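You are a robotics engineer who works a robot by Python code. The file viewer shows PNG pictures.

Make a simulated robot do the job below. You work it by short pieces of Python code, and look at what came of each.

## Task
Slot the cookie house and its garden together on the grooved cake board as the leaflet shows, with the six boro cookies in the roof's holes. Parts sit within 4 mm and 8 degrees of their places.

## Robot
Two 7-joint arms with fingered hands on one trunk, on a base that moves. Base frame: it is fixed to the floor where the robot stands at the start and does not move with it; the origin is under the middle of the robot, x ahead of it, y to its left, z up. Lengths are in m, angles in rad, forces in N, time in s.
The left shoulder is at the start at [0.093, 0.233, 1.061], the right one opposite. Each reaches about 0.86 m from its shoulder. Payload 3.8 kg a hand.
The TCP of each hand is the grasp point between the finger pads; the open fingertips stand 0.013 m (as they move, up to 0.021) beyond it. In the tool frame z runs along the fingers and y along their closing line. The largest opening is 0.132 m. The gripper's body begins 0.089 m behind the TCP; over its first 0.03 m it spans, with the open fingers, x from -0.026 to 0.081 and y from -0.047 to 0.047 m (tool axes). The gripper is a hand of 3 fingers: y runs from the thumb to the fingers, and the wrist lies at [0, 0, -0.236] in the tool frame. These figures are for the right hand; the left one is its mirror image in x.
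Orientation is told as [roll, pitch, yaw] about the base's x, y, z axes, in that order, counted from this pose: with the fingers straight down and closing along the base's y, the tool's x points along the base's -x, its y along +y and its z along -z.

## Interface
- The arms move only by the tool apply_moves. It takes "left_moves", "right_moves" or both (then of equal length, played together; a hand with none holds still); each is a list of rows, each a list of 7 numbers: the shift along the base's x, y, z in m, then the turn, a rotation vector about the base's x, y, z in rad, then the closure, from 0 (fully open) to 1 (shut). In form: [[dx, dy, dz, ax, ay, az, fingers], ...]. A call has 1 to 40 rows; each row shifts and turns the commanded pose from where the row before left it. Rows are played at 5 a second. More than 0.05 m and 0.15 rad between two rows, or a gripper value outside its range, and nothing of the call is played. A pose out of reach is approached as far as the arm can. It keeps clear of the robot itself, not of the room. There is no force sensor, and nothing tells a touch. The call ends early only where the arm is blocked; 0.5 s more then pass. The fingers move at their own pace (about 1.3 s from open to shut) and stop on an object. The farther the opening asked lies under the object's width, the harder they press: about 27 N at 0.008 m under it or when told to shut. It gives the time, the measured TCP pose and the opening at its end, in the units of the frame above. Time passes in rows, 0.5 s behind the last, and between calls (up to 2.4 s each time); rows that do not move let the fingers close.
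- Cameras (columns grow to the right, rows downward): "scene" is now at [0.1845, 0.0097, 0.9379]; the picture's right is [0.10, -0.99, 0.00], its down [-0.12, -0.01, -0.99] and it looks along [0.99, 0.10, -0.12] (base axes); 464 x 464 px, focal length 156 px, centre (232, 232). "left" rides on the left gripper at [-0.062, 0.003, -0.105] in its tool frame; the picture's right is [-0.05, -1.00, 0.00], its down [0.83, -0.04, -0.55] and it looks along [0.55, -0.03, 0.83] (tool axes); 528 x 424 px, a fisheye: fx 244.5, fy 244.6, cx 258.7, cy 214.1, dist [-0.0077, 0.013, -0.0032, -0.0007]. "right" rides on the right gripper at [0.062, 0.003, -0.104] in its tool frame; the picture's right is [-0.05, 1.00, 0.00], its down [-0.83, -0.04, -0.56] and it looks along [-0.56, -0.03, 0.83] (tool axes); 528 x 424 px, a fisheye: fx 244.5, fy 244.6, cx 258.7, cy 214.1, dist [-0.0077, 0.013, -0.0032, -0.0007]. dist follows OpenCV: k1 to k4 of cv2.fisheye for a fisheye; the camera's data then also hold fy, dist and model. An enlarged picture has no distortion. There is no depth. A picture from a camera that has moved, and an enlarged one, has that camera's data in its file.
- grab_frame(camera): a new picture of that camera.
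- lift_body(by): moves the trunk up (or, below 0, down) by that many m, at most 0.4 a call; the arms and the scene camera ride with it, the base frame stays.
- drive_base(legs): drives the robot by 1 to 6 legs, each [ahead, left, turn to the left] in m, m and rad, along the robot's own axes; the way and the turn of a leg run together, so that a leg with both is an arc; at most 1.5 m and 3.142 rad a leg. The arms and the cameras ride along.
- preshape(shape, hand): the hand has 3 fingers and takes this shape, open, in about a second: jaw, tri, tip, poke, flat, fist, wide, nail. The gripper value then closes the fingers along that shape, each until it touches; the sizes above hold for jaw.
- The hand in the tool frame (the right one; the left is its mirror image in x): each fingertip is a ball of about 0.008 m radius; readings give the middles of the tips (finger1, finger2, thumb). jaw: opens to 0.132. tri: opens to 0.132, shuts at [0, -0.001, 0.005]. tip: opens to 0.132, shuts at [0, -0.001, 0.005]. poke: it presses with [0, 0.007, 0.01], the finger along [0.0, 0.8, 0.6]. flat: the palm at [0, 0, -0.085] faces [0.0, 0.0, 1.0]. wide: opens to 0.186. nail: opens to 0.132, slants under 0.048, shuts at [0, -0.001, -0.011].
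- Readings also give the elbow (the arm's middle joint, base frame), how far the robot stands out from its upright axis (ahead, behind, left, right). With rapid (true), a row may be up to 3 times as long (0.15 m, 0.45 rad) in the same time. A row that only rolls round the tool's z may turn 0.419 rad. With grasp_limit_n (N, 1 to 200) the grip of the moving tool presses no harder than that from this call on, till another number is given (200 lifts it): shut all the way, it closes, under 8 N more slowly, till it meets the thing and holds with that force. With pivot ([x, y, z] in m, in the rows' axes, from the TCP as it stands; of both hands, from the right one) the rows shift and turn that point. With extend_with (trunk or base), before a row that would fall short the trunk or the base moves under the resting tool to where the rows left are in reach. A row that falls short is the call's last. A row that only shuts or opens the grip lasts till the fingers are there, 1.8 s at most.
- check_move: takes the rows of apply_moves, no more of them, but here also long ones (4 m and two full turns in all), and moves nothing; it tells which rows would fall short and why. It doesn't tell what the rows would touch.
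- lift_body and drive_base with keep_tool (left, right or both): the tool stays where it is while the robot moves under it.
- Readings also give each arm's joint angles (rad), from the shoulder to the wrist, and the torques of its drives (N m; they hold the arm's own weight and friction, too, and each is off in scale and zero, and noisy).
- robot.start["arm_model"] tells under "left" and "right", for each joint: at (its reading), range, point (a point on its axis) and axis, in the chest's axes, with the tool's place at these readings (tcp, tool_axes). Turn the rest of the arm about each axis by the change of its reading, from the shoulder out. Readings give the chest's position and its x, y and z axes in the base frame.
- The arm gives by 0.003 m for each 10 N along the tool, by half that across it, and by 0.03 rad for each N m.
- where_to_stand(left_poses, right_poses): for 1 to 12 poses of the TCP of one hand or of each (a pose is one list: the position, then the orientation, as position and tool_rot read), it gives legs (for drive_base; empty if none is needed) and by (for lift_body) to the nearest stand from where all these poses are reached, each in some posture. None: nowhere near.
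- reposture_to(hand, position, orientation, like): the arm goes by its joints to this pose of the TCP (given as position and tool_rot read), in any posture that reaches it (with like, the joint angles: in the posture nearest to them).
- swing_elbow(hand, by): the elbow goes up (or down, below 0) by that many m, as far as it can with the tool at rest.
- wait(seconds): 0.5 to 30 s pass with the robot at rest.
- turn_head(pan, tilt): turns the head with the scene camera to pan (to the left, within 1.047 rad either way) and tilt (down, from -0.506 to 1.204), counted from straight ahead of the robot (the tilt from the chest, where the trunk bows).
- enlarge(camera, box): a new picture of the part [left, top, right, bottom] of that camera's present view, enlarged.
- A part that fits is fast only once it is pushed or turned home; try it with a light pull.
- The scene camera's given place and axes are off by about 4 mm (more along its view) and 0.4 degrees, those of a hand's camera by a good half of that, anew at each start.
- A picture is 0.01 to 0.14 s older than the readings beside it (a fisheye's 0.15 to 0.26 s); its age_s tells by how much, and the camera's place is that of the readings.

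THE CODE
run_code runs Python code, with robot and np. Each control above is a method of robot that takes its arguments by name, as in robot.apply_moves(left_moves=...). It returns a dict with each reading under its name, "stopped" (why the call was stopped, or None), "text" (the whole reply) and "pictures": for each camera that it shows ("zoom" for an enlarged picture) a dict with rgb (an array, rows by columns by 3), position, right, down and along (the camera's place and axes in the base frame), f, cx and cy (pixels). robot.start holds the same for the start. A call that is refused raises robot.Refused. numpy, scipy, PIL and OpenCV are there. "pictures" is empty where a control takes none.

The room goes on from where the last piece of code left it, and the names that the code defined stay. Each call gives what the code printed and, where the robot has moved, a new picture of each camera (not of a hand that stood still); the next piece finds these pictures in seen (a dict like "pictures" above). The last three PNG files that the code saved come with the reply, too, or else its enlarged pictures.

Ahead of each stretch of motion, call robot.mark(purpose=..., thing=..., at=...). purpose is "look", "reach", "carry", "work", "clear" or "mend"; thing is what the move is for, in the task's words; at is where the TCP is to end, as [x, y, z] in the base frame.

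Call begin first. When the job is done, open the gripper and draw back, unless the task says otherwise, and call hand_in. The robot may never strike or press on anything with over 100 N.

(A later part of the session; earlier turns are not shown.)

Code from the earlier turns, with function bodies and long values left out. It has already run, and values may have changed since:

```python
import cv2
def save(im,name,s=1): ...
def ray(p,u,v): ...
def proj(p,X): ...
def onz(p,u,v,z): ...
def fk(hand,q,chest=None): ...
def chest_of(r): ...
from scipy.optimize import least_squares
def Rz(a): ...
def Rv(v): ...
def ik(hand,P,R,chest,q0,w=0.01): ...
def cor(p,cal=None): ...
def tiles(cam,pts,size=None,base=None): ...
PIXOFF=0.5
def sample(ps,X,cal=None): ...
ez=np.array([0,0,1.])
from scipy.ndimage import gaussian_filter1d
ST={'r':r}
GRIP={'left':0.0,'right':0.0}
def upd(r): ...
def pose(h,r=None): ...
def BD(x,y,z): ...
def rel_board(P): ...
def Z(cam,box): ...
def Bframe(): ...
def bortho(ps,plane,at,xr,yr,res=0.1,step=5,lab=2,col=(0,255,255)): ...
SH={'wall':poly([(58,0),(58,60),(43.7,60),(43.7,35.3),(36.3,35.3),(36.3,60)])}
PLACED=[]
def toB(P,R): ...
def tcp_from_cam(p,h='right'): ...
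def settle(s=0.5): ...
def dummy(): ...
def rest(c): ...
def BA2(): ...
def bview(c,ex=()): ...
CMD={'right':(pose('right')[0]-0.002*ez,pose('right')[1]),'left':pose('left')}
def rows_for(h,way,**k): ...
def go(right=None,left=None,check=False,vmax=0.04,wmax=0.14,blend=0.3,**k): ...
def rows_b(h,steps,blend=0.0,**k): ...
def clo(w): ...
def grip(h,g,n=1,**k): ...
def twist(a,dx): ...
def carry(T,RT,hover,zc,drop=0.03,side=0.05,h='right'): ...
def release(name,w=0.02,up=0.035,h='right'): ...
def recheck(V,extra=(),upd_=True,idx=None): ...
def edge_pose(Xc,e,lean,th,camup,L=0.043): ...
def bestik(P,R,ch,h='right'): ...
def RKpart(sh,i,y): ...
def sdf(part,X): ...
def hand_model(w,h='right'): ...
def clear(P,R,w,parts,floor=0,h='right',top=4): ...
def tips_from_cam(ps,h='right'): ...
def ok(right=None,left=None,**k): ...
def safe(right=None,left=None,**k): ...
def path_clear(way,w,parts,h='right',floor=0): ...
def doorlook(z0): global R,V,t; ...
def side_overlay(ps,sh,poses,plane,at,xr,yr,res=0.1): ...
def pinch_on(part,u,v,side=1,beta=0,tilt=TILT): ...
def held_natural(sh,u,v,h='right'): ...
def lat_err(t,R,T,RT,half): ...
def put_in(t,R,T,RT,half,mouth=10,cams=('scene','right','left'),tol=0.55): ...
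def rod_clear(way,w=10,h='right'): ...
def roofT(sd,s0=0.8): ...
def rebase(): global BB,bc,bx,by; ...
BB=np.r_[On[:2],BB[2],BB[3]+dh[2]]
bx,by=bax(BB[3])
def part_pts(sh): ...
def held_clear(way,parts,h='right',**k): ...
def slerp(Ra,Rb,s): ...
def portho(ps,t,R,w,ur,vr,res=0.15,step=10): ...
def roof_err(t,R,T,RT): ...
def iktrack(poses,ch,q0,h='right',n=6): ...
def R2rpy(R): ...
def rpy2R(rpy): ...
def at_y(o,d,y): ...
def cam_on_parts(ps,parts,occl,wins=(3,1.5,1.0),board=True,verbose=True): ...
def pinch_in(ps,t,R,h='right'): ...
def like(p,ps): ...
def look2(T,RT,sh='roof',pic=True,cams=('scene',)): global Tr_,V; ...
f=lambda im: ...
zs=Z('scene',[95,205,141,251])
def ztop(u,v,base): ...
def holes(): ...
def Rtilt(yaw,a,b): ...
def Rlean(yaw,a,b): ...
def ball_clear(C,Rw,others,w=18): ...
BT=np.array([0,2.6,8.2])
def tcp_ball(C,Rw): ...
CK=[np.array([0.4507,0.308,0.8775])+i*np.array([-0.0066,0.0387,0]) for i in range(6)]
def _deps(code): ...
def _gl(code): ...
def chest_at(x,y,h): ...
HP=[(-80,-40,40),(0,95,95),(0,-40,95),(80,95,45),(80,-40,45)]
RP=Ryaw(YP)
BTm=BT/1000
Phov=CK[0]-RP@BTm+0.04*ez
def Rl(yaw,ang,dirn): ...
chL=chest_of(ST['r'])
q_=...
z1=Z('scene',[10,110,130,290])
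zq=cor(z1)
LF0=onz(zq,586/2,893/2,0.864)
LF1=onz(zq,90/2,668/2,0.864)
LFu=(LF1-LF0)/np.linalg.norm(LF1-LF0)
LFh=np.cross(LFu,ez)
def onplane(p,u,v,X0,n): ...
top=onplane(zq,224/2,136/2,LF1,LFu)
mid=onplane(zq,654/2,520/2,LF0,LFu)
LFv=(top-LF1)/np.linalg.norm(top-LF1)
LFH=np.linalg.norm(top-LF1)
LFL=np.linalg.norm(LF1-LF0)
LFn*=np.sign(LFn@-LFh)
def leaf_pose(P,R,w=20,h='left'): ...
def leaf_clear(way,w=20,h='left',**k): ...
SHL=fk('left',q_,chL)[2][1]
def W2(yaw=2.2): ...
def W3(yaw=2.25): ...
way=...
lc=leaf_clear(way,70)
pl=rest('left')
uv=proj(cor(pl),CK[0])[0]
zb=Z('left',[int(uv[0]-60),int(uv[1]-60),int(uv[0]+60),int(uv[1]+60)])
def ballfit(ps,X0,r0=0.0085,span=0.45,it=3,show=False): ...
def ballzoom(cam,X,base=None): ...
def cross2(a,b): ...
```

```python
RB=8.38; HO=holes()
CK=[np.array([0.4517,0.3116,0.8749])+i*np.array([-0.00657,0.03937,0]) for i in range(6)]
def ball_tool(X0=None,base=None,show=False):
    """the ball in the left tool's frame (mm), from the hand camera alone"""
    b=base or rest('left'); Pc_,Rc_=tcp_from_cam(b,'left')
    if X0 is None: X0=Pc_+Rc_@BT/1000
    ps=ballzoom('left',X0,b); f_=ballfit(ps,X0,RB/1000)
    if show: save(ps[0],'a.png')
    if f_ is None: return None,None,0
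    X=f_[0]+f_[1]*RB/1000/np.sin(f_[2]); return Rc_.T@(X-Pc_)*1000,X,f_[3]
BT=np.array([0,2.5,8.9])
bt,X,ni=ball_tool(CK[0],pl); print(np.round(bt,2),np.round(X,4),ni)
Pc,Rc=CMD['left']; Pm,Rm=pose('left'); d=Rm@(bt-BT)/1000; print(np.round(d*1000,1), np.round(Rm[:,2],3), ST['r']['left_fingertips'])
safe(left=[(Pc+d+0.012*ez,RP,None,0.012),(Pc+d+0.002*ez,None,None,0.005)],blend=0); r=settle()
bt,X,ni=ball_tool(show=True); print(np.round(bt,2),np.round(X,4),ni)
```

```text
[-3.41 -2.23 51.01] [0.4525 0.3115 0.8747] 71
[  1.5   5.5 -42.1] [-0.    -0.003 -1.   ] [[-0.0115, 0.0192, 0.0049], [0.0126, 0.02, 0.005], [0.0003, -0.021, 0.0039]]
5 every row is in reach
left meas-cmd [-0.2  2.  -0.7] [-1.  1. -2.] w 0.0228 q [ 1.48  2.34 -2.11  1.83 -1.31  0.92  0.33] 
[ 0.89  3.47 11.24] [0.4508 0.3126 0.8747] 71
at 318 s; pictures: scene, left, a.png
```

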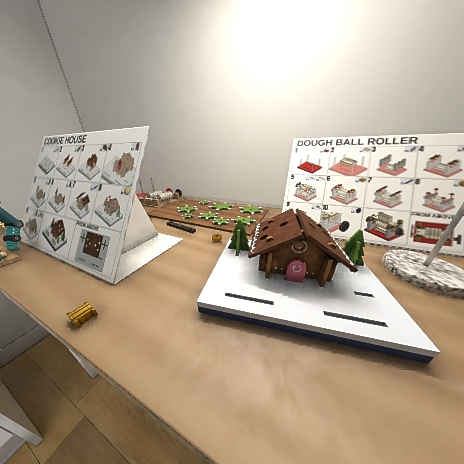

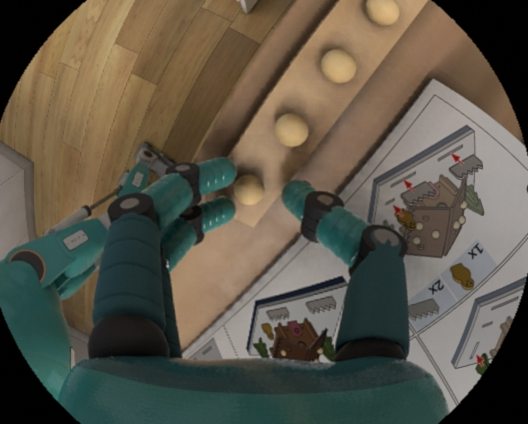

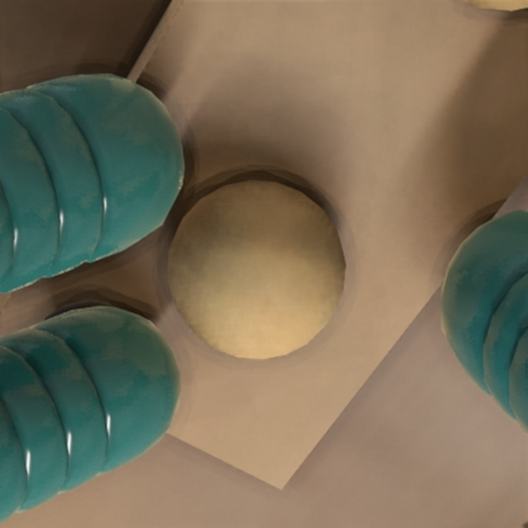

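```python
b=rest('left'); zb=Z('left',[195,130,315,250]); im=zb['rgb'].copy(); Pc_,Rc_=tcp_from_cam(b,'left'); zq=cor(zb)
def circ(im,zq,X,r_,col):
    o=zq['position']; d=(X-o); D=np.linalg.norm(d); d/=D; e1=np.cross(d,[0.3,0.5,0.1]); e1/=np.linalg.norm(e1); e2=np.cross(d,e1); a=np.arcsin(r_/D); th=np.linspace(0,2*np.pi,40,endpoint=False)
    uv=proj(zq,o+0.1*(d*np.cos(a)+np.sin(a)*(np.cos(th)[:,None]*e1+np.sin(th)[:,None]*e2)))-PIXOFF
    for p_ in uv: cv2.circle(im,(int(p_[0]*16),int(p_[1]*16)),14,col,-1,cv2.LINE_AA,4)
w=ST['r']['left_width']; yt=w/2+0.0086
for tp in ([0.012,yt-0.0003,0.005],[-0.012,yt-0.0003,0.005],[0,-yt-0.0003,0.004]): circ(im,zq,Pc_+Rc_@np.array(tp),0.008,(255,255,0))
circ(im,zq,X,RB/1000,(255,0,0)); save(im,'a.png',2); print(ST['r']['left_fingertips'])
```

```text
[[-0.0115, 0.0192, 0.0049], [0.0126, 0.02, 0.005], [0.0003, -0.021, 0.0039]]
at 318 s; pictures: a.png
```

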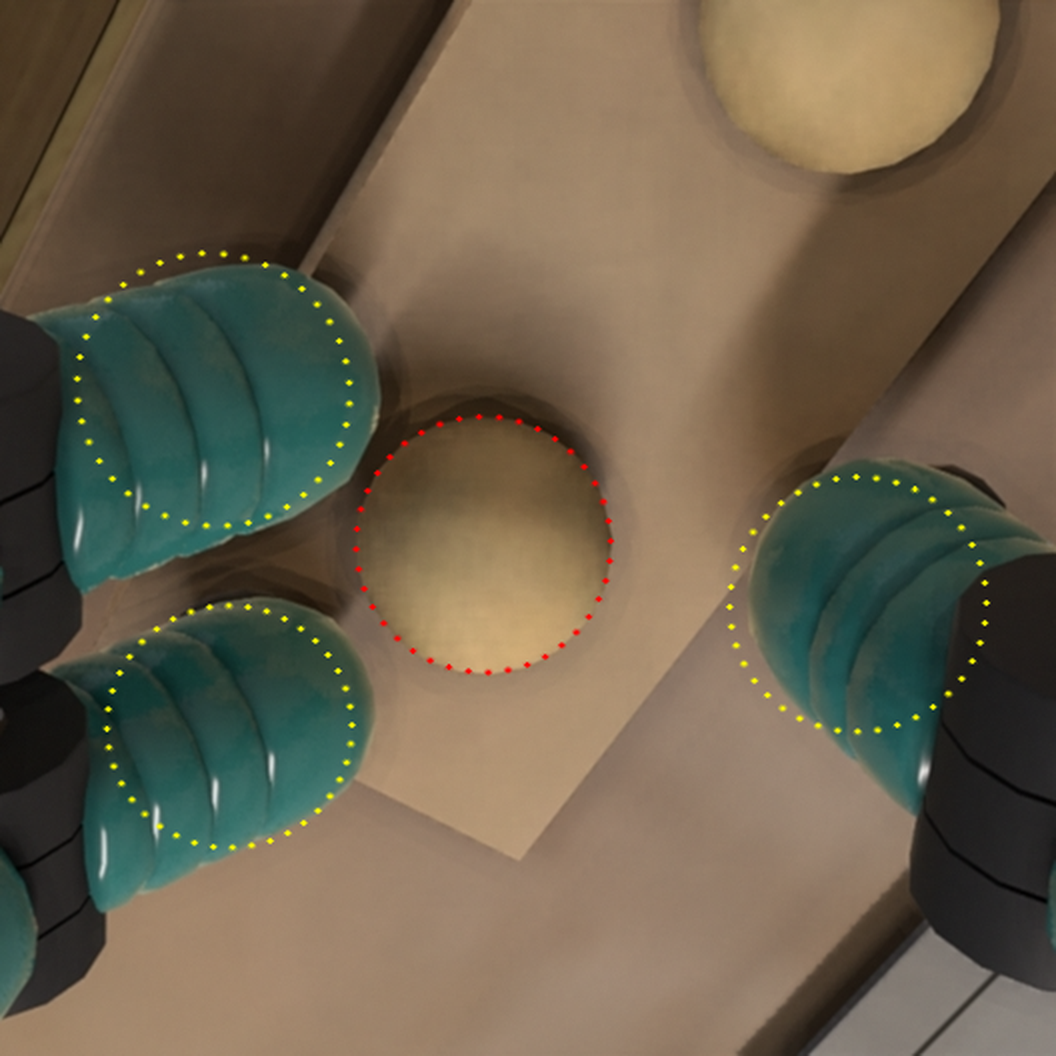

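```python
BT=np.array([0,1.0,8.9])
Pc,Rc=CMD['left']; Pm,Rm=pose('left'); d=Rm@(bt-BT)/1000
go(left=[(Pc+d,None,None,0.004)],blend=0)
r=grip('left',1.0,grasp_limit_n=5); r=settle()
bt,X,ni=ball_tool(); print(np.round(bt,2),np.round(X,4),ni, r['left_width'], r['left_fingertips'])
save(Z('left',[195,130,315,250]),'a.png',1.3)
```

```text
left meas-cmd [-1.4 -0.8  1.6] [ 3.  1. -4.] w 0.0229 q [ 1.47  2.34 -2.11  1.85 -1.32  0.92  0.34] 
left meas-cmd [-1.9 -1.2  1.7] [ 1. -0. -2.] w 0.0112 q [ 1.47  2.34 -2.11  1.85 -1.31  0.92  0.34] 
[-0.25 -4.42  7.42] [0.4548 0.3146 0.876 ] 64 0.0104 [[-0.0127, 0.0081, 0.005], [0.0125, 0.0085, 0.0053], [-0.0002, -0.0185, 0.0041]]
at 320 s; pictures: scene, left, a.png
```

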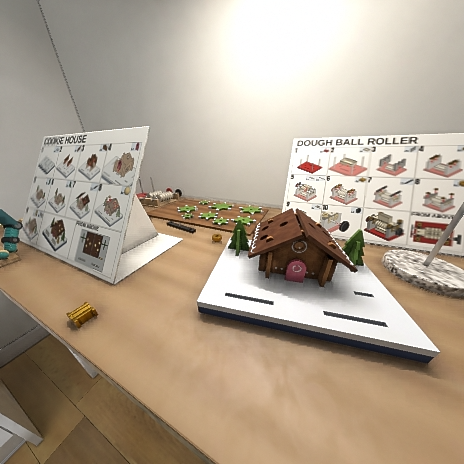

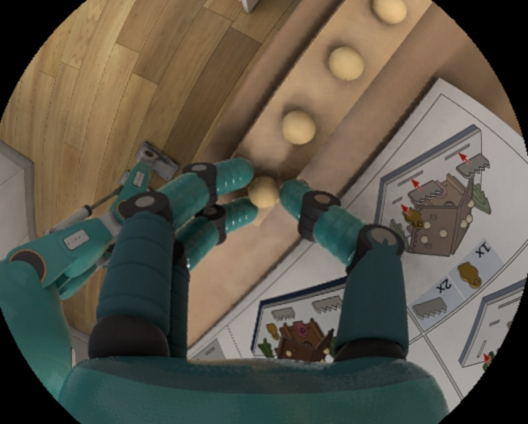

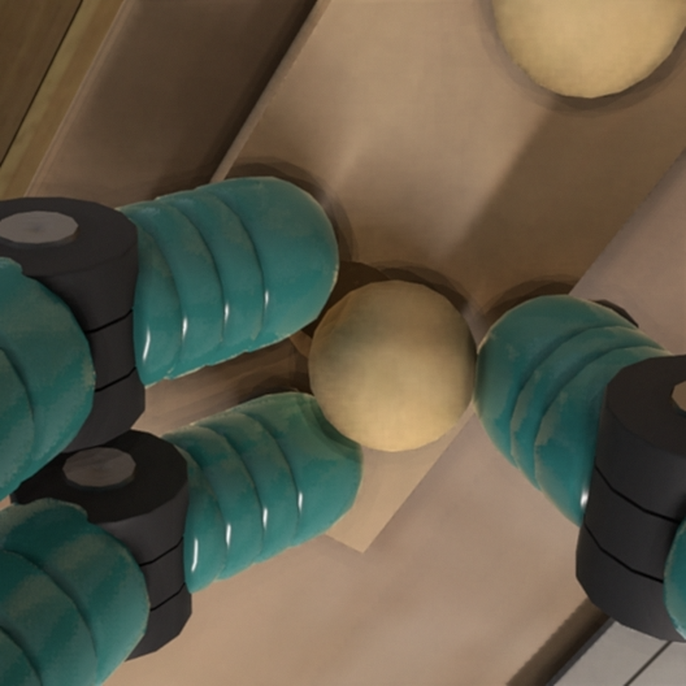

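```python
f2=ballfit(ballzoom('left',CK[1]),CK[1],RB/1000); print('neighbour',np.round(f2[0]+f2[1]*RB/1000/np.sin(f2[2]),4))
Pc,Rc=CMD['left']
robot.mark(purpose='carry',thing='boro cookie',at=list(BD(*HO['Lt'][0])))
safe(left=[(Pc+0.008*ez,None,None,0.004),(Pc+0.03*ez,None,None,0.011)],blend=0); r=settle()
bt,X,ni=ball_tool(); print(np.round(bt,2),np.round(X,4),ni, r['left_width'], r['left_fingertips'])
f2=ballfit(ballzoom('left',CK[1]),CK[1],RB/1000); print('neighbour',np.round(f2[0]+f2[1]*RB/1000/np.sin(f2[2]),4))
save(Z('left',[195,130,315,250]),'a.png',1.3)
```

```text
neighbour [0.4442 0.3516 0.8733]
4 every row is in reach
left meas-cmd [-1.2  0.5 -0. ] [ 1. -3. -2.] w 0.0093 q [ 1.45  2.4  -2.01  1.86 -1.3   1.    0.32] 
[-0.09 -3.11  6.97] [0.4525 0.3128 0.9072] 48 0.0093 [[-0.0127, 0.0081, 0.005], [0.0125, 0.0085, 0.0053], [-0.0004, -0.0169, 0.0039]]
neighbour [0.4425 0.3498 0.8754]
at 321 s; pictures: scene, left, a.png
```

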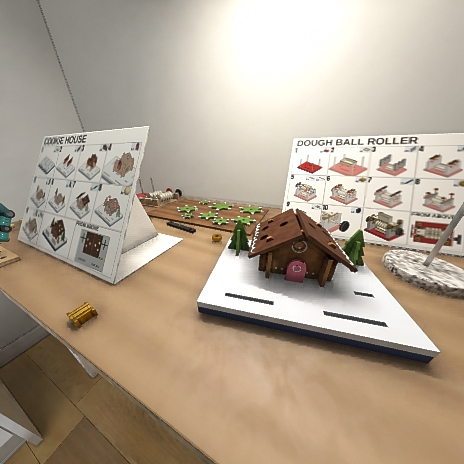

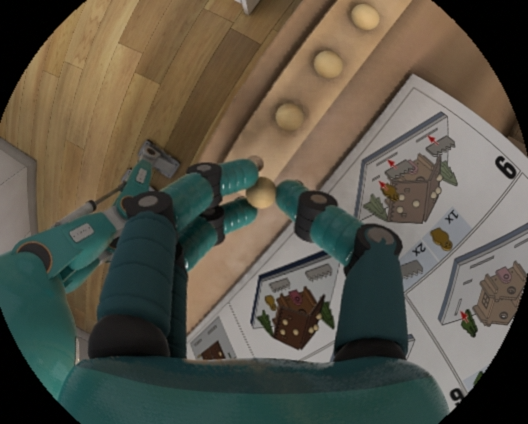

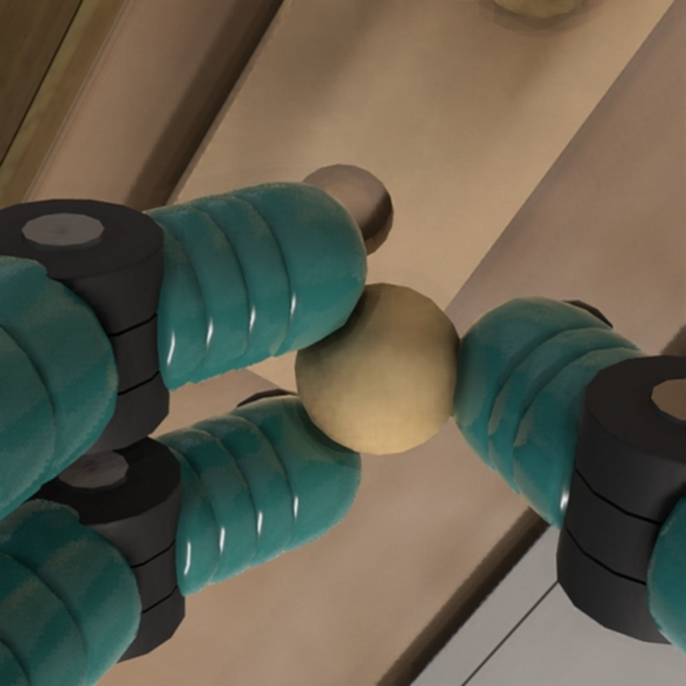

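```python
O,M=Bframe(); DONE={}
YAW={'Lt':2.3,'Lf':2.4,'Lb':2.35,'Rt':2.6,'Rf':2.8,'Rb':1.8}
def place_pose(key,btl,h_):
    C,n=HO[key]; a=np.arctan2(n[0],n[2]); Rw=Rlean(YAW[key],a,0)
    return BD(*(C+h_*ez))-Rw@btl/1000,Rw
def lpath_clear(way,w=12,**k):
    P,R=CMD['left']; nm,X,rad=hand_model(w,'left'); X=np.vstack([X,[[45,0,-135]],[BT]]); rad=np.r_[rad,16,RB]; nm=nm+['box','ball']; worst=(99,'')
    for rw in rows_for('left',way,**k):
        for s_ in (0.5,1):
            Pn=P+s_*np.array(rw[:3]); Rn=Rv(s_*np.array(rw[3:6]))@R; Pb,Rb=toB(Pn,Rn); W=Pb+X@Rb.T
            for j,p_ in enumerate(PLACED):
                d=sdf(p_,W)-rad; i=np.argmin(d); worst=min(worst,(round(float(d[i]),1),f'{p_[0]}{j}:{nm[i]}'))
            for kk,c_ in DONE.items():
                d=np.linalg.norm(W-c_,axis=1)-RB-rad; i=np.argmin(d); worst=min(worst,(round(float(d[i]),1),f'{kk}:{nm[i]}'))
        P,R=Pn,Rn
    return worst
key='Lt'; BREL=np.array([0,0.2,7.0])
Pr,Rr=place_pose(key,BREL,5.8); nW=M@HO[key][1]; Ph=Pr+0.012*nW
way=[(*W3(),None,0.04),(*W2(),None,0.048),(np.array([0.64,-0.115,1.025]),slerp(W2()[1],Rr,0.6),None,0.048),(Ph+0.025*nW,Rr,None,0.04),(Ph,Rr,None,0.012)]
print(leaf_clear(way,12),lpath_clear(way))
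robot.mark(purpose='carry',thing='boro cookie',at=list(Pr))
safe(left=way); r=settle()
bt,X,ni=ball_tool(); print(np.round(bt,2),np.round(rel_board(X)-HO[key][0],1),ni,r['left_width'])
```

```text
(36, 'tp') (8.8, 'roof9:ball')
19 every row is in reach
left meas-cmd [-1.2 -1.1 -0.2] [ 2.  3. -0.] w 0.0093 q [ 1.58  1.34 -1.47  2.05 -1.36  0.79  1.75] 
[-0.06 -3.21  6.83] [-5.5  0.4 15.1] 45 0.0093
at 326 s; pictures: scene, left, 4277_zoom.png
```

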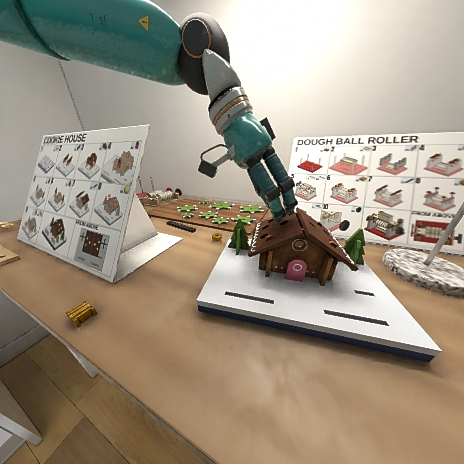

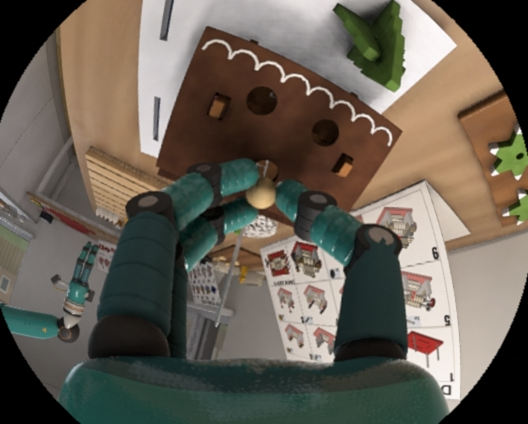

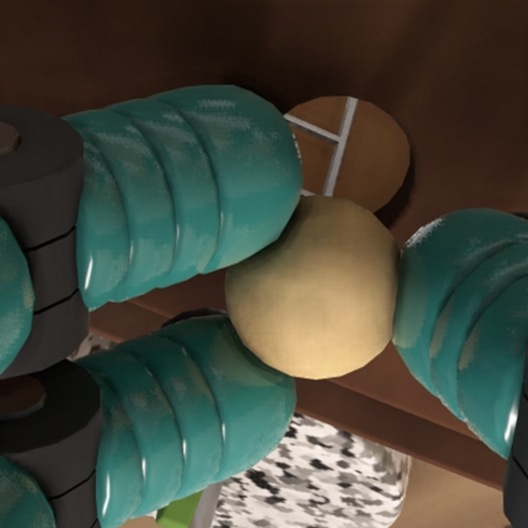

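```python
hpL=[BD(*e) for e in [(-140,-100,0),(-140,100,0),(-107,50,72),(0,95,95),(0,-40,95),(-80,-40,40),(80,-40,40),(80,95,40),(140,100,0),(140,-100,0)]]
def ball_look(key,pic=True):
    """place of the held cookie and of the hand, in the board's frame, from the hand camera set on the house"""
    b=rest('left'); bt,X,ni=ball_tool(base=b)
    ps=cam_on_parts(tiles('left',hpL,base=b),PLACED,[],verbose=False); Pc_,Rc_=tcp_from_cam(ps[0],'left')
    Xb=rel_board(Pc_+Rc_@bt/1000); print('in hand',np.round(bt,1),ni,'camera shift',np.round(rel_board(ps[0]['position'])-rel_board(b['position']),1),'ball-seat',np.round(Xb-HO[key][0],1))
    return bt,Pc_,Rc_,ps
bt,Pcam,Rcam,ps=ball_look(key)
Vs=bview('scene',HP+[(-30,30,115)]); fs=ballfit(Vs,Pcam+Rcam@bt/1000,RB/1000)
if fs is not None:
    Xw=Pcam+Rcam@bt/1000; print('scene ray miss',np.round(M.T@(fs[0]+fs[1]*((Xw-fs[0])@fs[1])-Xw)*1000,1),fs[3])
a=portho(ps,PLACED[9][1],PLACED[9][2],-3,(-50,50),(10,86),0.12,step=5)
b=bortho(Vs,'y',30,(-70,20),(60,135),0.12)
H=max(a.shape[0],b.shape[0]); f=lambda im: np.pad(im,((0,H-im.shape[0]),(0,6),(0,0)))
save(np.hstack([f(a),f(b)]),'a.png')
```

```text
in hand [-0.1 -3.2  6.8] 46 camera shift [-0.7 -1.8  0.4] ball-seat [-6.2 -1.  15.8]
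scene ray miss [-0.8  0.  -0.2] 13
at 326 s; pictures: a.png
```

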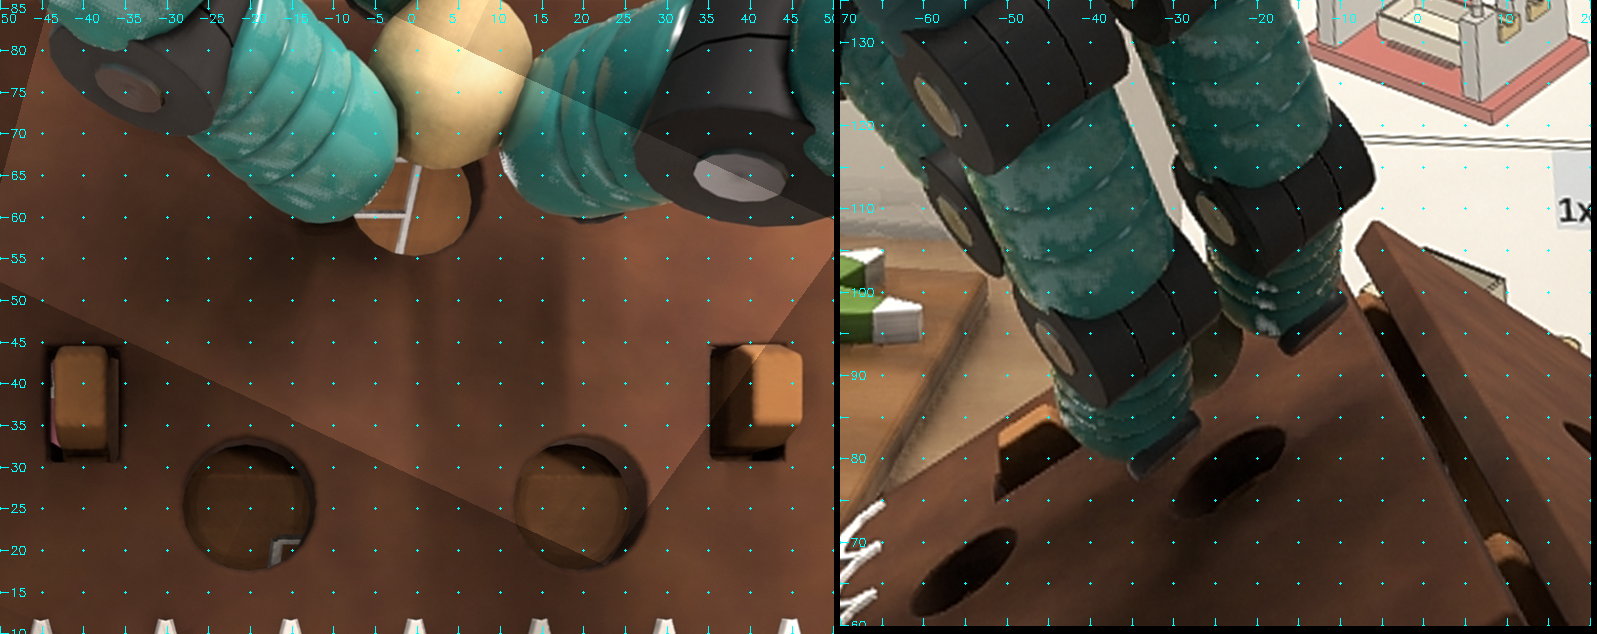

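```python
def go_release(key,Pcam,Rcam,brel,h_,extra=0.0):
    Pc,Rc=CMD['left']; Pr,Rr=place_pose(key,brel,h_); nW=M@HO[key][1]
    d=BD(*(HO[key][0]+h_*ez))-(Pcam+Rcam@brel/1000)+extra*nW/1000
    print('move',np.round(M.T@d*1000,1))
    go(left=[(Pc+d+0.004*nW,None,None,0.005),(Pc+d,None,None,0.003)],blend=0); settle()
def tip_gap(key,Pcam,Rcam,w=11):
    C,n=HO[key]; top=C-n*np.sqrt(RB**2-8.1**2)
    return [round(float((rel_board(Pcam+Rcam@np.array(tp)/1000)-top)@n-8),1) for tp in ([12,w/2+7,5],[-12,w/2+7,5],[0,-w/2-10,4.3])]
go_release(key,Pcam,Rcam,BREL,5.8)
bt,Pcam,Rcam,ps=ball_look(key); print('release point - seat',np.round(rel_board(Pcam+Rcam@BREL/1000)-HO[key][0],1),tip_gap(key,Pcam,Rcam))
save(Z('left',[195,130,315,250]),'a.png',1.3)
```

```text
move [  5.    4.1 -10.6]
left meas-cmd [-1.3  0.   1.1] [ 3. -1.  0.] w 0.0093 q [ 1.56  1.32 -1.48  2.04 -1.38  0.78  1.74] 
in hand [-0.2 -3.   6.6] 45 camera shift [-0.6 -3.9  0.7] ball-seat [-3.3  3.3  6.5]
release point - seat [-1.8  0.4  6.8] [2.8, 2.8, 3.7]
at 328 s; pictures: scene, left, a.png
```

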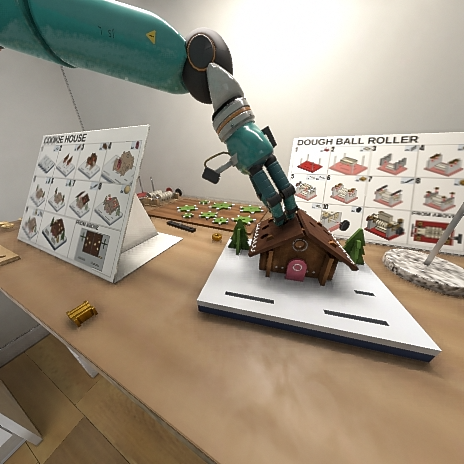

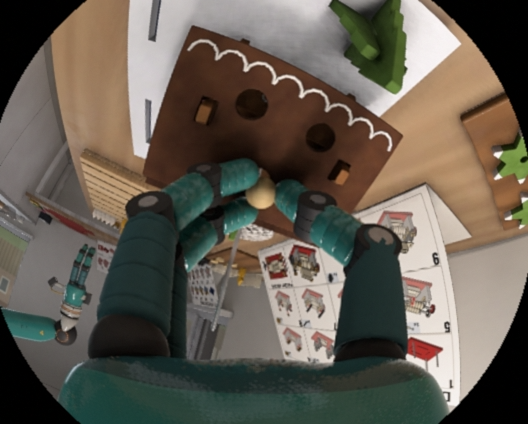

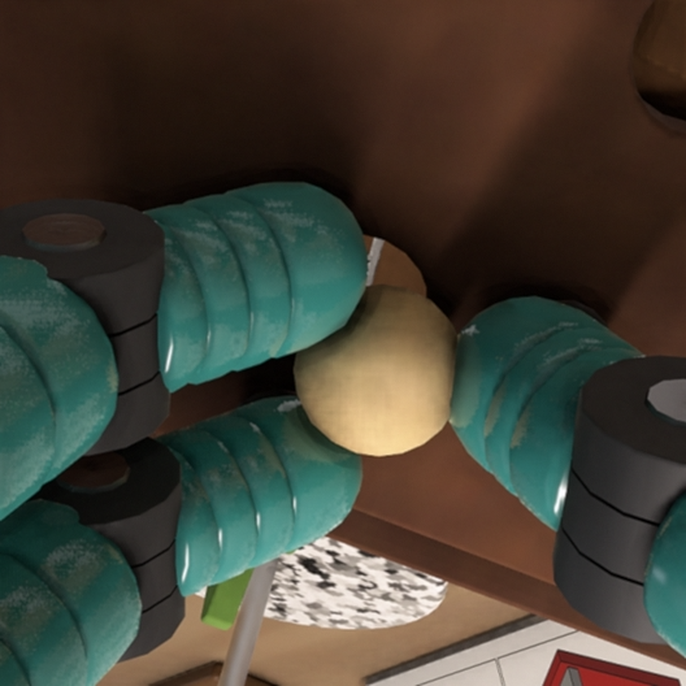

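```python
rows_b('left',[(2.3,0.2,-1.0)]); r=settle()
bt,Pcam,Rcam,ps=ball_look(key); e_=rel_board(Pcam+Rcam@BREL/1000)-HO[key][0]; print('release point - seat',np.round(e_,1),tip_gap(key,Pcam,Rcam))
if np.hypot(e_[0],e_[1])<1.8:
    robot.mark(purpose='clear',thing='boro cookie',at=list(CMD['left'][0]+0.03*nW))
    r=grip('left',clo(0.019)); r=settle(); print(r['left_width'],r['left_fingertips'])
    b=rest('left'); ps=cam_on_parts(tiles('left',hpL,base=b),PLACED,[],verbose=False); f_=ballfit(ps,BD(*HO[key][0]),RB/1000)
    if f_: print('ball-seat',np.round(rel_board(f_[0]+f_[1]*RB/1000/np.sin(f_[2]))-HO[key][0],1),f_[3])
save(Z('left',[195,130,315,250]),'a.png',1.3)
```

```text
left meas-cmd [-1.1  2.5  2.5] [ 3. -1.  3.] w 0.0098 q [ 1.57  1.32 -1.48  2.03 -1.38  0.78  1.75] 
in hand [-0.2 -3.1  6.5] 43 camera shift [-0.9 -2.4  1.1] ball-seat [-2.6  3.6  6.5]
release point - seat [-1.1  0.7  6.8] [2.4, 2.3, 3.3]
left meas-cmd [-1.6  0.8  1.6] [ 3. -1.  1.] w 0.021 q [ 1.57  1.32 -1.48  2.03 -1.38  0.78  1.75] 
0.0183 [[-0.012, 0.0127, 0.0051], [0.0127, 0.0119, 0.0056], [-0.0004, -0.0216, 0.0042]]
at 332 s; pictures: scene, left, a.png
```

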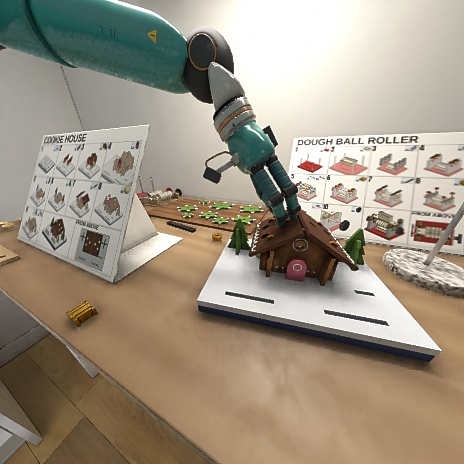

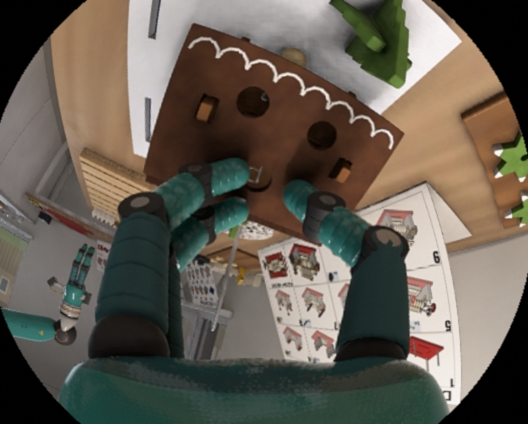

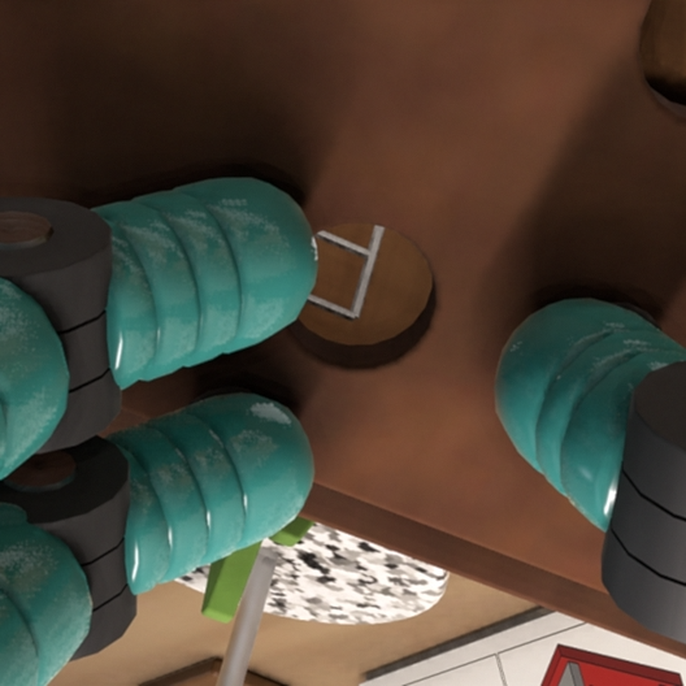

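```python
b=rest('left'); ps=cam_on_parts(tiles('left',hpL,base=b),PLACED,[],verbose=False)
o,d=ray(cor(ps[-1]),293,54); X0=o+d*(BB[2]+RB/1000-o[2])/d[2]; print(np.round(rel_board(X0),1))
f_=ballfit(ps,X0,RB/1000); 
if f_: Xf=f_[0]+f_[1]*(BB[2]+RB/1000-f_[0][2])/f_[1][2]; print(np.round(rel_board(Xf),1),np.round(rel_board(f_[0]+f_[1]*RB/1000/np.sin(f_[2])),1),f_[3])
a=Z('left',[240,0,420,130])['rgb']; c=Z('scene',[215,185,325,295])['rgb']
H=max(a.shape[0],c.shape[0]); f=lambda im: np.pad(im,((0,H-im.shape[0]),(0,6),(0,0)))
save(np.hstack([f(a),f(c)]),'a.png',1.5)
```

```text
[-64.3  20.7   8.4]
[-60.   22.9   8.4] [-61.   22.7  10.2] 39
at 332 s; pictures: a.png
```

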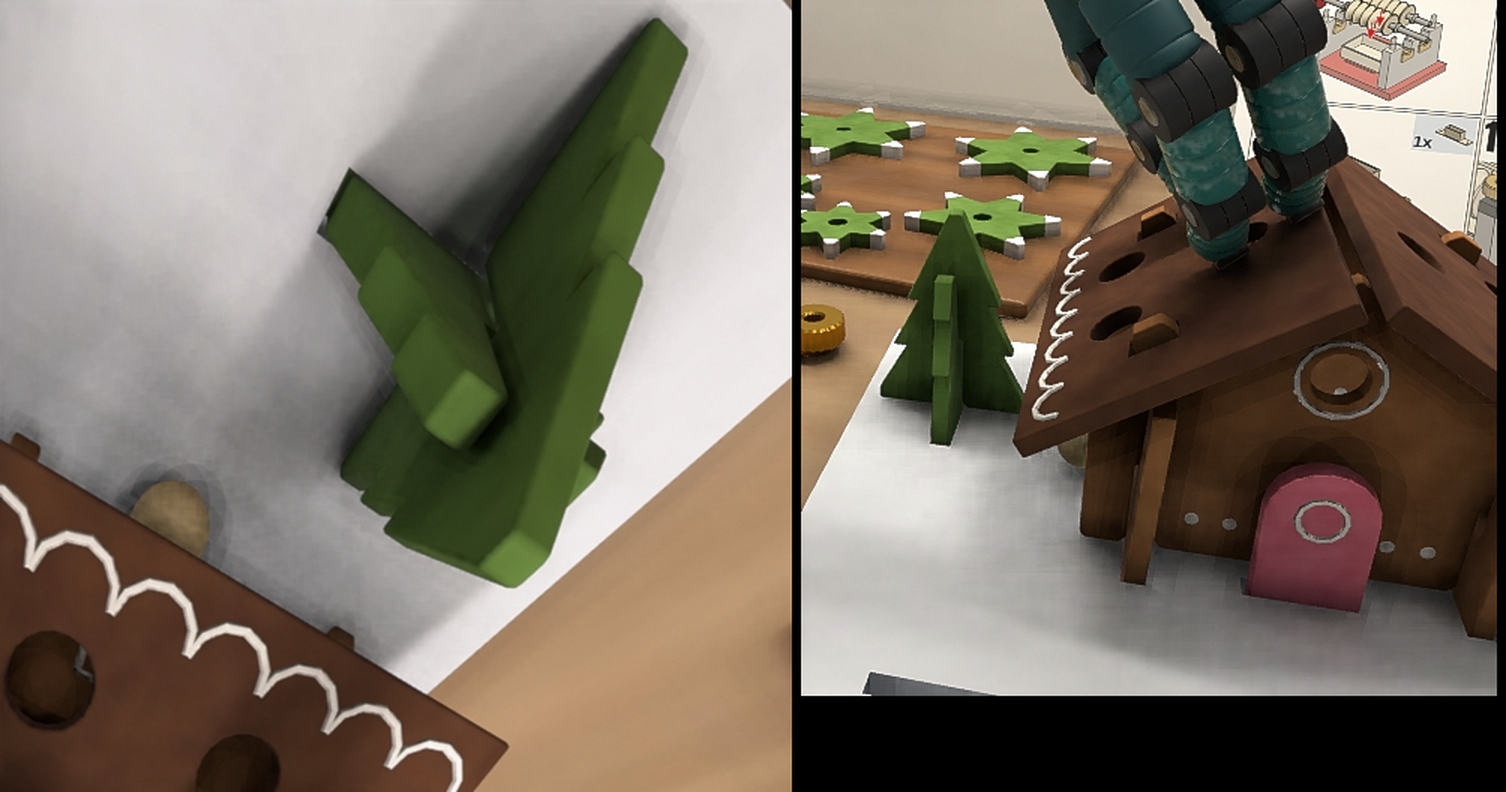

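```python
BALL=np.array([-60.4,22.9,RB])
Pcam,Rcam=tcp_from_cam(ps[0],'left'); print(tip_gap(key,Pcam,Rcam,18))
Vs=bview('scene',HP+[(-30,30,115)])
def like2(p,ps,raw):
    p=dict(p); a=raw; b=ps[-1]; Aa=np.stack([a['right'],a['down'],a['along']],1); Ab=np.stack([b['right'],b['down'],b['along']],1); D=Ab@np.linalg.inv(Aa)
    p['position']=b['position']+D@(p['position']-a['position'])
    for k_ in ('right','down','along'): p[k_]=D@np.array(p[k_])
    return p
raw=rest('scene'); zz=like2(Z('scene',[258,188,312,242]),Vs,raw); im=cv2.resize(zz['rgb'],None,fx=1,fy=1)
im=np.clip(im.astype(float)*1.6,0,255).astype(np.uint8)
for tp in ([12,12.3-1.5,5],[-12,12.3-1.5,5],[0,-21.6-1.5,4]): circ(im,cor(zz),Pcam+Rcam@np.array(tp)/1000,0.008,(255,255,0))
C,n=HO[key]; top=C-n*np.sqrt(RB**2-8.1**2); Rr_=PLACED[9][2]
for th in np.linspace(0,2*np.pi,24,endpoint=False):
    p_=proj(cor(zz),BD(*(top+8.15*(np.cos(th)*Rr_[:,0]+np.sin(th)*Rr_[:,1]))))[0]-PIXOFF; cv2.circle(im,(int(p_[0]*16),int(p_[1]*16)),14,(0,255,255),-1,cv2.LINE_AA,4)
save(im,'a.png',2.2); print(ST['r']['left_joint torques'])
```

```text
[1.9, 1.9, 2.9]
[13.17, 4.07, 2.86, -1.1, 0.07, -0.22, -0.02]
at 332 s; pictures: a.png
```

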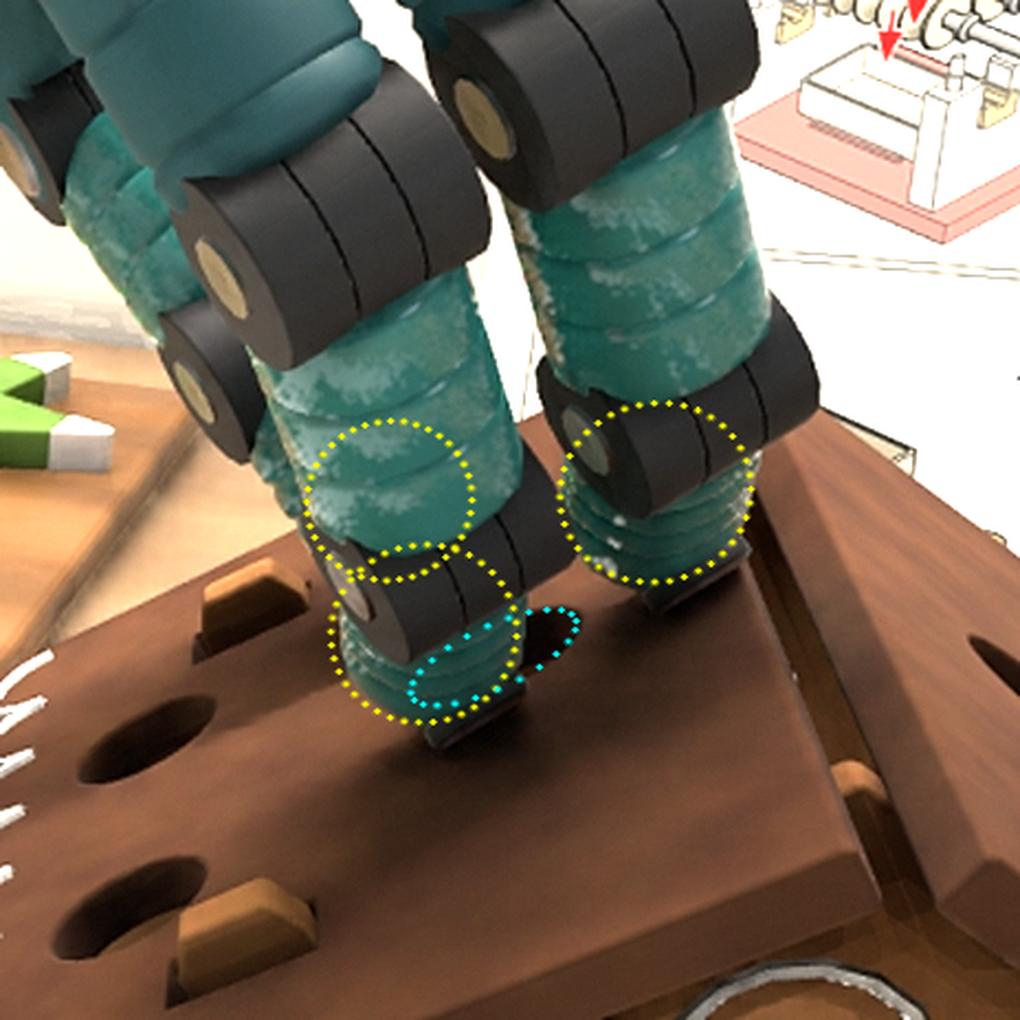

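```python
def Rfoot(az,pitch):
    f_=np.array([np.cos(az),np.sin(az),0]); z_=f_*np.cos(pitch)-ez*np.sin(pitch); y_=f_*np.sin(pitch)+ez*np.cos(pitch); return M@np.stack([np.cross(y_,z_),y_,z_],1)
AZ=np.radians(25); PIT=np.radians(56); RF=Rfoot(AZ,PIT); TIP=np.array([0,0,5.])
def tcp_tip(X,R=None): R=RF if R is None else R; return BD(*X)-R@TIP/1000
Pc,Rc=CMD['left']; nW=M@HO['Lt'][1]
Ppre=tcp_tip((-108,-22,70))
way=[(Pc+0.012*nW,None,None,0.008),(Pc+0.035*nW-0.01*by,slerp(Rc,RF,0.1),None,0.02),(BD(-85,-25,110),slerp(Rc,RF,0.65),None,0.03),(Ppre,RF,None,0.025)]
print(lpath_clear(way,18),leaf_clear(way,18))
rr=go(left=way+[(tcp_tip((-95,0,27)),RF,None,0.02),(tcp_tip((-56,24,26)),RF,None,0.02),(tcp_tip((-110,-25,26)),RF,None,0.02)],check=True)
chL=chest_of(ST['r']); q_=np.array(ST['r']['left_joint angles'])
for w_ in way[1:]+[(tcp_tip((-56,24,26)),RF),(tcp_tip((-110,-25,26)),RF)]: q_,e,er,m=ik('left',w_[0],w_[1],chL,q_,w=0.003); print(np.round(q_,2),round(m,2),np.round(fk('left',q_,chL)[2][3],2))
print(np.round(np.array(SH['treeL']),1).tolist()); print(np.round(np.array(SH['treeU']),1).tolist()); print(np.round(np.array(SH['wall']),1).tolist()); print(np.round(PLACED[5][2],2),np.round(PLACED[7][2],2))
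```

```text
(-2.0, 'roof9:ball') (89, 'box')
25 left hand would fall short: row 15 (row 15: joint 6, 7 at its end (1 is at the shoulder); short by 0.01 m and 0.14 rad; another posture of the arm reaches the last pose; with extend_with the robot looks for a place from which the rows are in reach)
[ 1.38  1.38 -1.17  2.11 -1.42  0.91  1.94] 0.4 [0.53 0.17 1.23]
[ 0.61  1.1  -0.26  2.41 -1.83  1.42  2.97] 0.03 [0.48 0.18 1.06]
[ 0.37  0.36  0.15  2.48 -2.27  2.01  3.  ] 0.0 [0.43 0.03 0.89]
[ 0.45  0.36 -0.04  2.23 -2.43  1.85  3.  ] 0.0 [0.46 0.01 0.9 ]
[ 0.27  0.4   0.06  2.44 -2.34  1.91  3.  ] 0.0 [0.4  0.04 0.89]
[[26.0, 0.0], [26.0, 14.0], [16.2, 32.0], [20.5, 32.0], [11.4, 49.7], [15.3, 49.7], [10.0, 61.4], [3.8, 61.4], [3.8, 35.7], [-3.8, 35.7], [-3.8, 61.4], [-10.0, 61.4], [-15.3, 49.7], [-11.4, 49.7], [-20.5, 32.0], [-16.2, 32.0], [-26.0, 14.0], [-26.0, 0.0]]
[[3.8, 26.4], [3.8, 0.0], [26.0, 0.0], [26.0, 4.0], [16.2, 22.0], [20.5, 22.0], [11.4, 39.7], [15.3, 39.7], [1.8, 71.3], [-1.8, 71.3], [-15.3, 39.7], [-11.4, 39.7], [-20.5, 22.0], [-16.2, 22.0], [-26.0, 4.0], [-26.0, 0.0], [-3.8, 0.0], [-3.8, 26.4]]
[[58.0, 0.0], [58.0, 61.4], [43.7, 61.4], [43.7, 35.7], [36.3, 35.7], [36.3, 61.4], [-36.3, 61.4], [-36.3, 35.7], [-43.7, 35.7], [-43.7, 61.4], [-58.0, 61.4], [-58.0, 0.0]]
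[[ 0.02 -0.01  1.  ]
 [ 1.   -0.01 -0.02]
 [ 0.01  1.    0.01]] [[-1.   -0.   -0.03]
 [-0.03  0.    1.  ]
 [-0.    1.   -0.  ]]
at 332 s; pictures: scene
```

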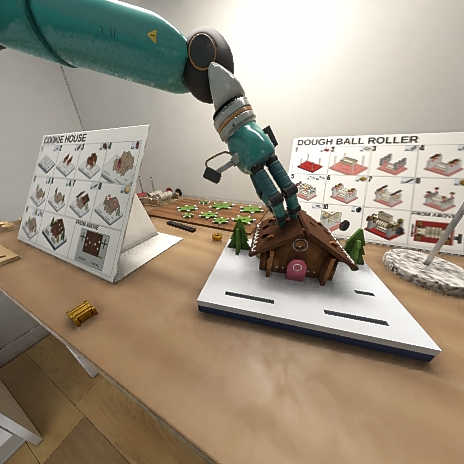

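```python
OBS=[PLACED[i] for i in (1,2,3,5,7,9)]
def hand_pts(w):
    nm,X,rad=hand_model(w,'left'); yt=w/2+8.6
    X=np.vstack([X,[[45,0,-135]],[[12,yt+3,12],[-12,yt+3,12],[0,-yt-3,11.5]]]); return nm+['box','n1','n2','nt'],X,np.r_[rad,16,3,3,3]
HPT={w:hand_pts(w) for w in (11,17,22)}
def pose_clear(C,Rb,bt,w,name=False):
    nm,X,rad=HPT[w]; W=C+(X-bt)@Rb.T
    fl=np.where((np.abs(W[:,0])<150)&(np.abs(W[:,1])<110),W[:,2],W[:,2]+24)-rad
    d=np.min([sdf(p_,W) for p_ in OBS],axis=0)-rad
    if name: i=np.argmin(d); return round(d[i],1),nm[i],round(fl.min(),1)
    return min(d.min(),fl.min()+1.5)
from scipy.optimize import minimize
rng=np.random.default_rng(1); res=[]
for mode,(bt0,w) in {'three':(np.array([0,2.5,5.]),17),'f1':(np.array([6,0,4.5]),22),'f2':(np.array([-6,0,4.5]),22)}.items():
    cand=[]
    for _ in range(1500):
        az=rng.uniform(-1.0,1.2); pit=rng.uniform(0.1,1.3); roll=rng.uniform(-np.pi,np.pi)
        Rb=M.T@Rfoot(az,pit)@Rz(roll); cand.append((pose_clear(BALL,Rb,bt0+[0,0,3],w),az,pit,roll))
    cand.sort(reverse=True)
    for c_ in cand[:4]:
        fo=lambda x:-pose_clear(BALL,M.T@Rfoot(x[0],x[1])@Rz(x[2]),bt0+[0,0,np.clip(x[3]*10,-3,6.5)],w)
        s_=minimize(fo,np.r_[c_[1:],0.3],method='Nelder-Mead',options={'maxfev':250}); print(mode,round(-s_.fun,1),np.round(np.degrees(s_.x[:3])),round(np.clip(s_.x[3]*10,-3,6.5),1))
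```

```text
three -2.5 [-34.  31.  72.] 2.7
three -2.4 [-16.  23.  71.] 4.6
three -2.2 [-25.  24.  71.] 4.7
three -3.8 [-11.  28.  76.] 3.1
f1 -1.7 [-30.  47.  74.] 6.5
f1 -4.7 [-28.   9. -88.] 0.0
f1 -1.4 [-16.   8. -85.] 6.5
f1 -3.8 [-29.  51.  74.] 2.9
f2 -1.3 [-14.  19.  85.] 3.3
f2 -0.5 [-24.  19.  84.] 4.5
f2 -0.2 [-26.  21.  86.] 6.5
f2 -1.4 [-14.  19.  85.] 3.1
at 332 s; pictures: none, as the robot has not moved
```

```python
def Rfoot2(az,pit,rho):
    f_=M@np.array([np.cos(az),np.sin(az),0]); return Rv(rho*f_)@Rfoot(az,pit)
q0_=np.array(ST['r']['left_joint angles'])
for azd in (5,12,20):
    for rhod in (-25,-12,0,12):
        R_=Rfoot2(np.radians(azd),np.radians(55),np.radians(rhod))
        pts=[(-108,-15,75),(-95,8,27),(-56,24,26),(-100,-5,26)]
        way=[(Pc+0.035*nW-0.01*by,slerp(Rc,R_,0.1),None,0.02)]+[(tcp_tip(p_,R_),R_,None,0.03) for p_ in pts]
        rr=robot.check_move(left_moves=rows_for('left',way)); q_=q0_.copy(); o_=[]
        for w_ in way: q_,e,er,m=ik('left',w_[0],w_[1],chL,q_,w=0.003); o_.append(round(float(m),2))
        print(azd,rhod,rr['text'].split('\n')[0][:70],o_,np.round(q_,1),'wrist',np.round(way[3][0]-0.236*R_[:,2],2),min(leaf_pose(w_[0],w_[1]) for w_ in way))
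dummy()
```

```text
5 -25 every row is in reach [0.46, 0.5, 0.61, 0.61, 0.58] [ 1.5  1.4 -1.7  1.9 -0.7  0.7  2.4] wrist [ 0.76 -0.02  1.09] (-10, 'wrist')
5 -12 every row is in reach [0.44, 0.31, 0.41, 0.45, 0.37] [ 1.5  1.5 -1.8  2.1 -1.1  0.5  2.6] wrist [ 0.72 -0.04  1.1 ] (7, 'wrist')
5 0 every row is in reach [0.42, 0.0, 0.12, 0.1, 0.11] [ 0.4  1.  -0.2  2.2 -1.8  1.4  2.9] wrist [ 0.68 -0.06  1.11] (31, 'wrist')
5 12 every row is in reach [0.41, 0.06, 0.2, 0.2, 0.16] [ 0.3  0.8 -0.1  2.4 -2.1  1.5  2.8] wrist [ 0.64 -0.08  1.1 ] (60, 'wrist')
12 -25 every row is in reach [0.45, 0.4, 0.52, 0.55, 0.5] [ 1.5  1.5 -1.8  2.  -0.7  0.6  2.5] wrist [ 0.74 -0.02  1.09] (-11, 'wrist')
12 -12 every row is in reach [0.43, 0.09, 0.22, 0.23, 0.13] [ 1.7  1.5 -1.9  2.2 -1.2  0.4  2.9] wrist [ 0.7  -0.04  1.1 ] (12, 'wrist')
12 0 every row is in reach [0.42, 0.0, 0.0, 0.35, 0.22] [ 0.6  1.3 -0.6  2.3  1.3 -1.   0. ] wrist [ 0.67 -0.07  1.11] (43, 'wrist')
12 12 every row is in reach [0.4, 0.0, 0.15, 0.14, 0.11] [ 0.3  0.6 -0.1  2.4 -2.3  1.6  2.9] wrist [ 0.63 -0.09  1.1 ] (75, 'wrist')
20 -25 every row is in reach [0.45, 0.24, 0.45, 0.44, 0.42] [ 1.7  1.5 -2.   2.1 -0.7  0.4  2.6] wrist [ 0.71 -0.02  1.09] (-11, 'wrist')
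20 -12 every row is in reach [0.43, 0.0, 0.0, 0.05, 0.0] [ 2.1  1.3 -2.6  2.2 -1.   0.1  2.8] wrist [ 0.68 -0.05  1.1 ] (23, 'wrist')
20 0 every row is in reach [0.41, 0.0, 0.0, 0.29, 0.16] [ 0.5  1.3 -0.5  2.4  1.1 -1.1  0.3] wrist [ 0.65 -0.08  1.11] (60, 'wrist')
20 12 left hand would fall short: row 12 (row 12: joint 4, 7 at its end (1 i [0.39, 0.0, 0.09, 0.08, 0.06] [ 0.3  0.5 -0.1  2.4 -2.5  1.8  2.9] wrist [ 0.62 -0.1   1.1 ] (93, 'wrist')
at 332 s; pictures: scene, a.png
```

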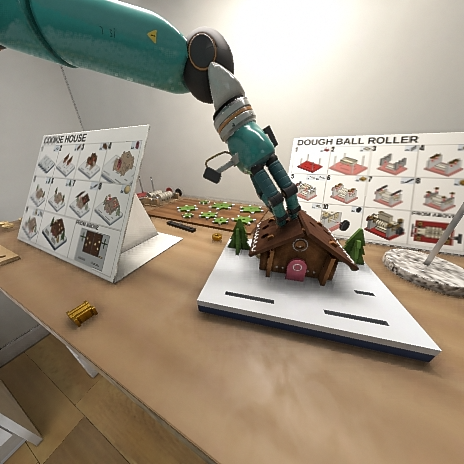

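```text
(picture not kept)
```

```python
AZ=np.radians(9); RF=Rfoot2(AZ,np.radians(57),np.radians(-4)); Ppre=tcp_tip((-100,-12,68))
way=[(Pc+0.012*nW,None,None,0.008),(Pc+0.035*nW-0.01*by,slerp(Rc,RF,0.15),None,0.02),(BD(-80,-10,105),slerp(Rc,RF,0.7),None,0.03),(Ppre,RF,None,0.02)]
CMD['left']=(Pc,Rc); print(leaf_clear(way,18)); 
_s=CMD['left']; CMD['left']=(Pc+0.012*nW,Rc); print(lpath_clear(way[1:],18)); CMD['left']=_s
robot.mark(purpose='mend',thing='boro cookie',at=list(tcp_tip((-56,24,26))))
safe(left=way)
r=upd(robot.preshape(shape='poke',hand='left')); GRIP['left']=0.0; r=settle()
print(r['left_fingertips'],r['left_joint angles'],r['left_elbow'],r['left_position'],CMD['left'][0])
save(Z('scene',[165,120,305,290]),'a.png',2)
```

```text
(56, 'wrist')
(12.7, 'roof9:ball')
13 every row is in reach
left meas-cmd [-1.5  1.2 -0.7] [ 2.  2. -1.] w 0.0193 q [ 2.14  1.48 -2.34  2.28 -1.34  0.36  3.01] 
[[-0.0119, 0.0168, -0.0186], [0.0111, 0.0158, -0.0201], [0.0011, 0.0267, -0.0157]] [2.143, 1.475, -2.342, 2.281, -1.339, 0.365, 3.014] [0.4977, 0.1628, 1.3344] [0.6878, -0.1513, 0.9569] [ 0.689  -0.1518  0.957 ]
at 337 s; pictures: scene, left, a.png
```

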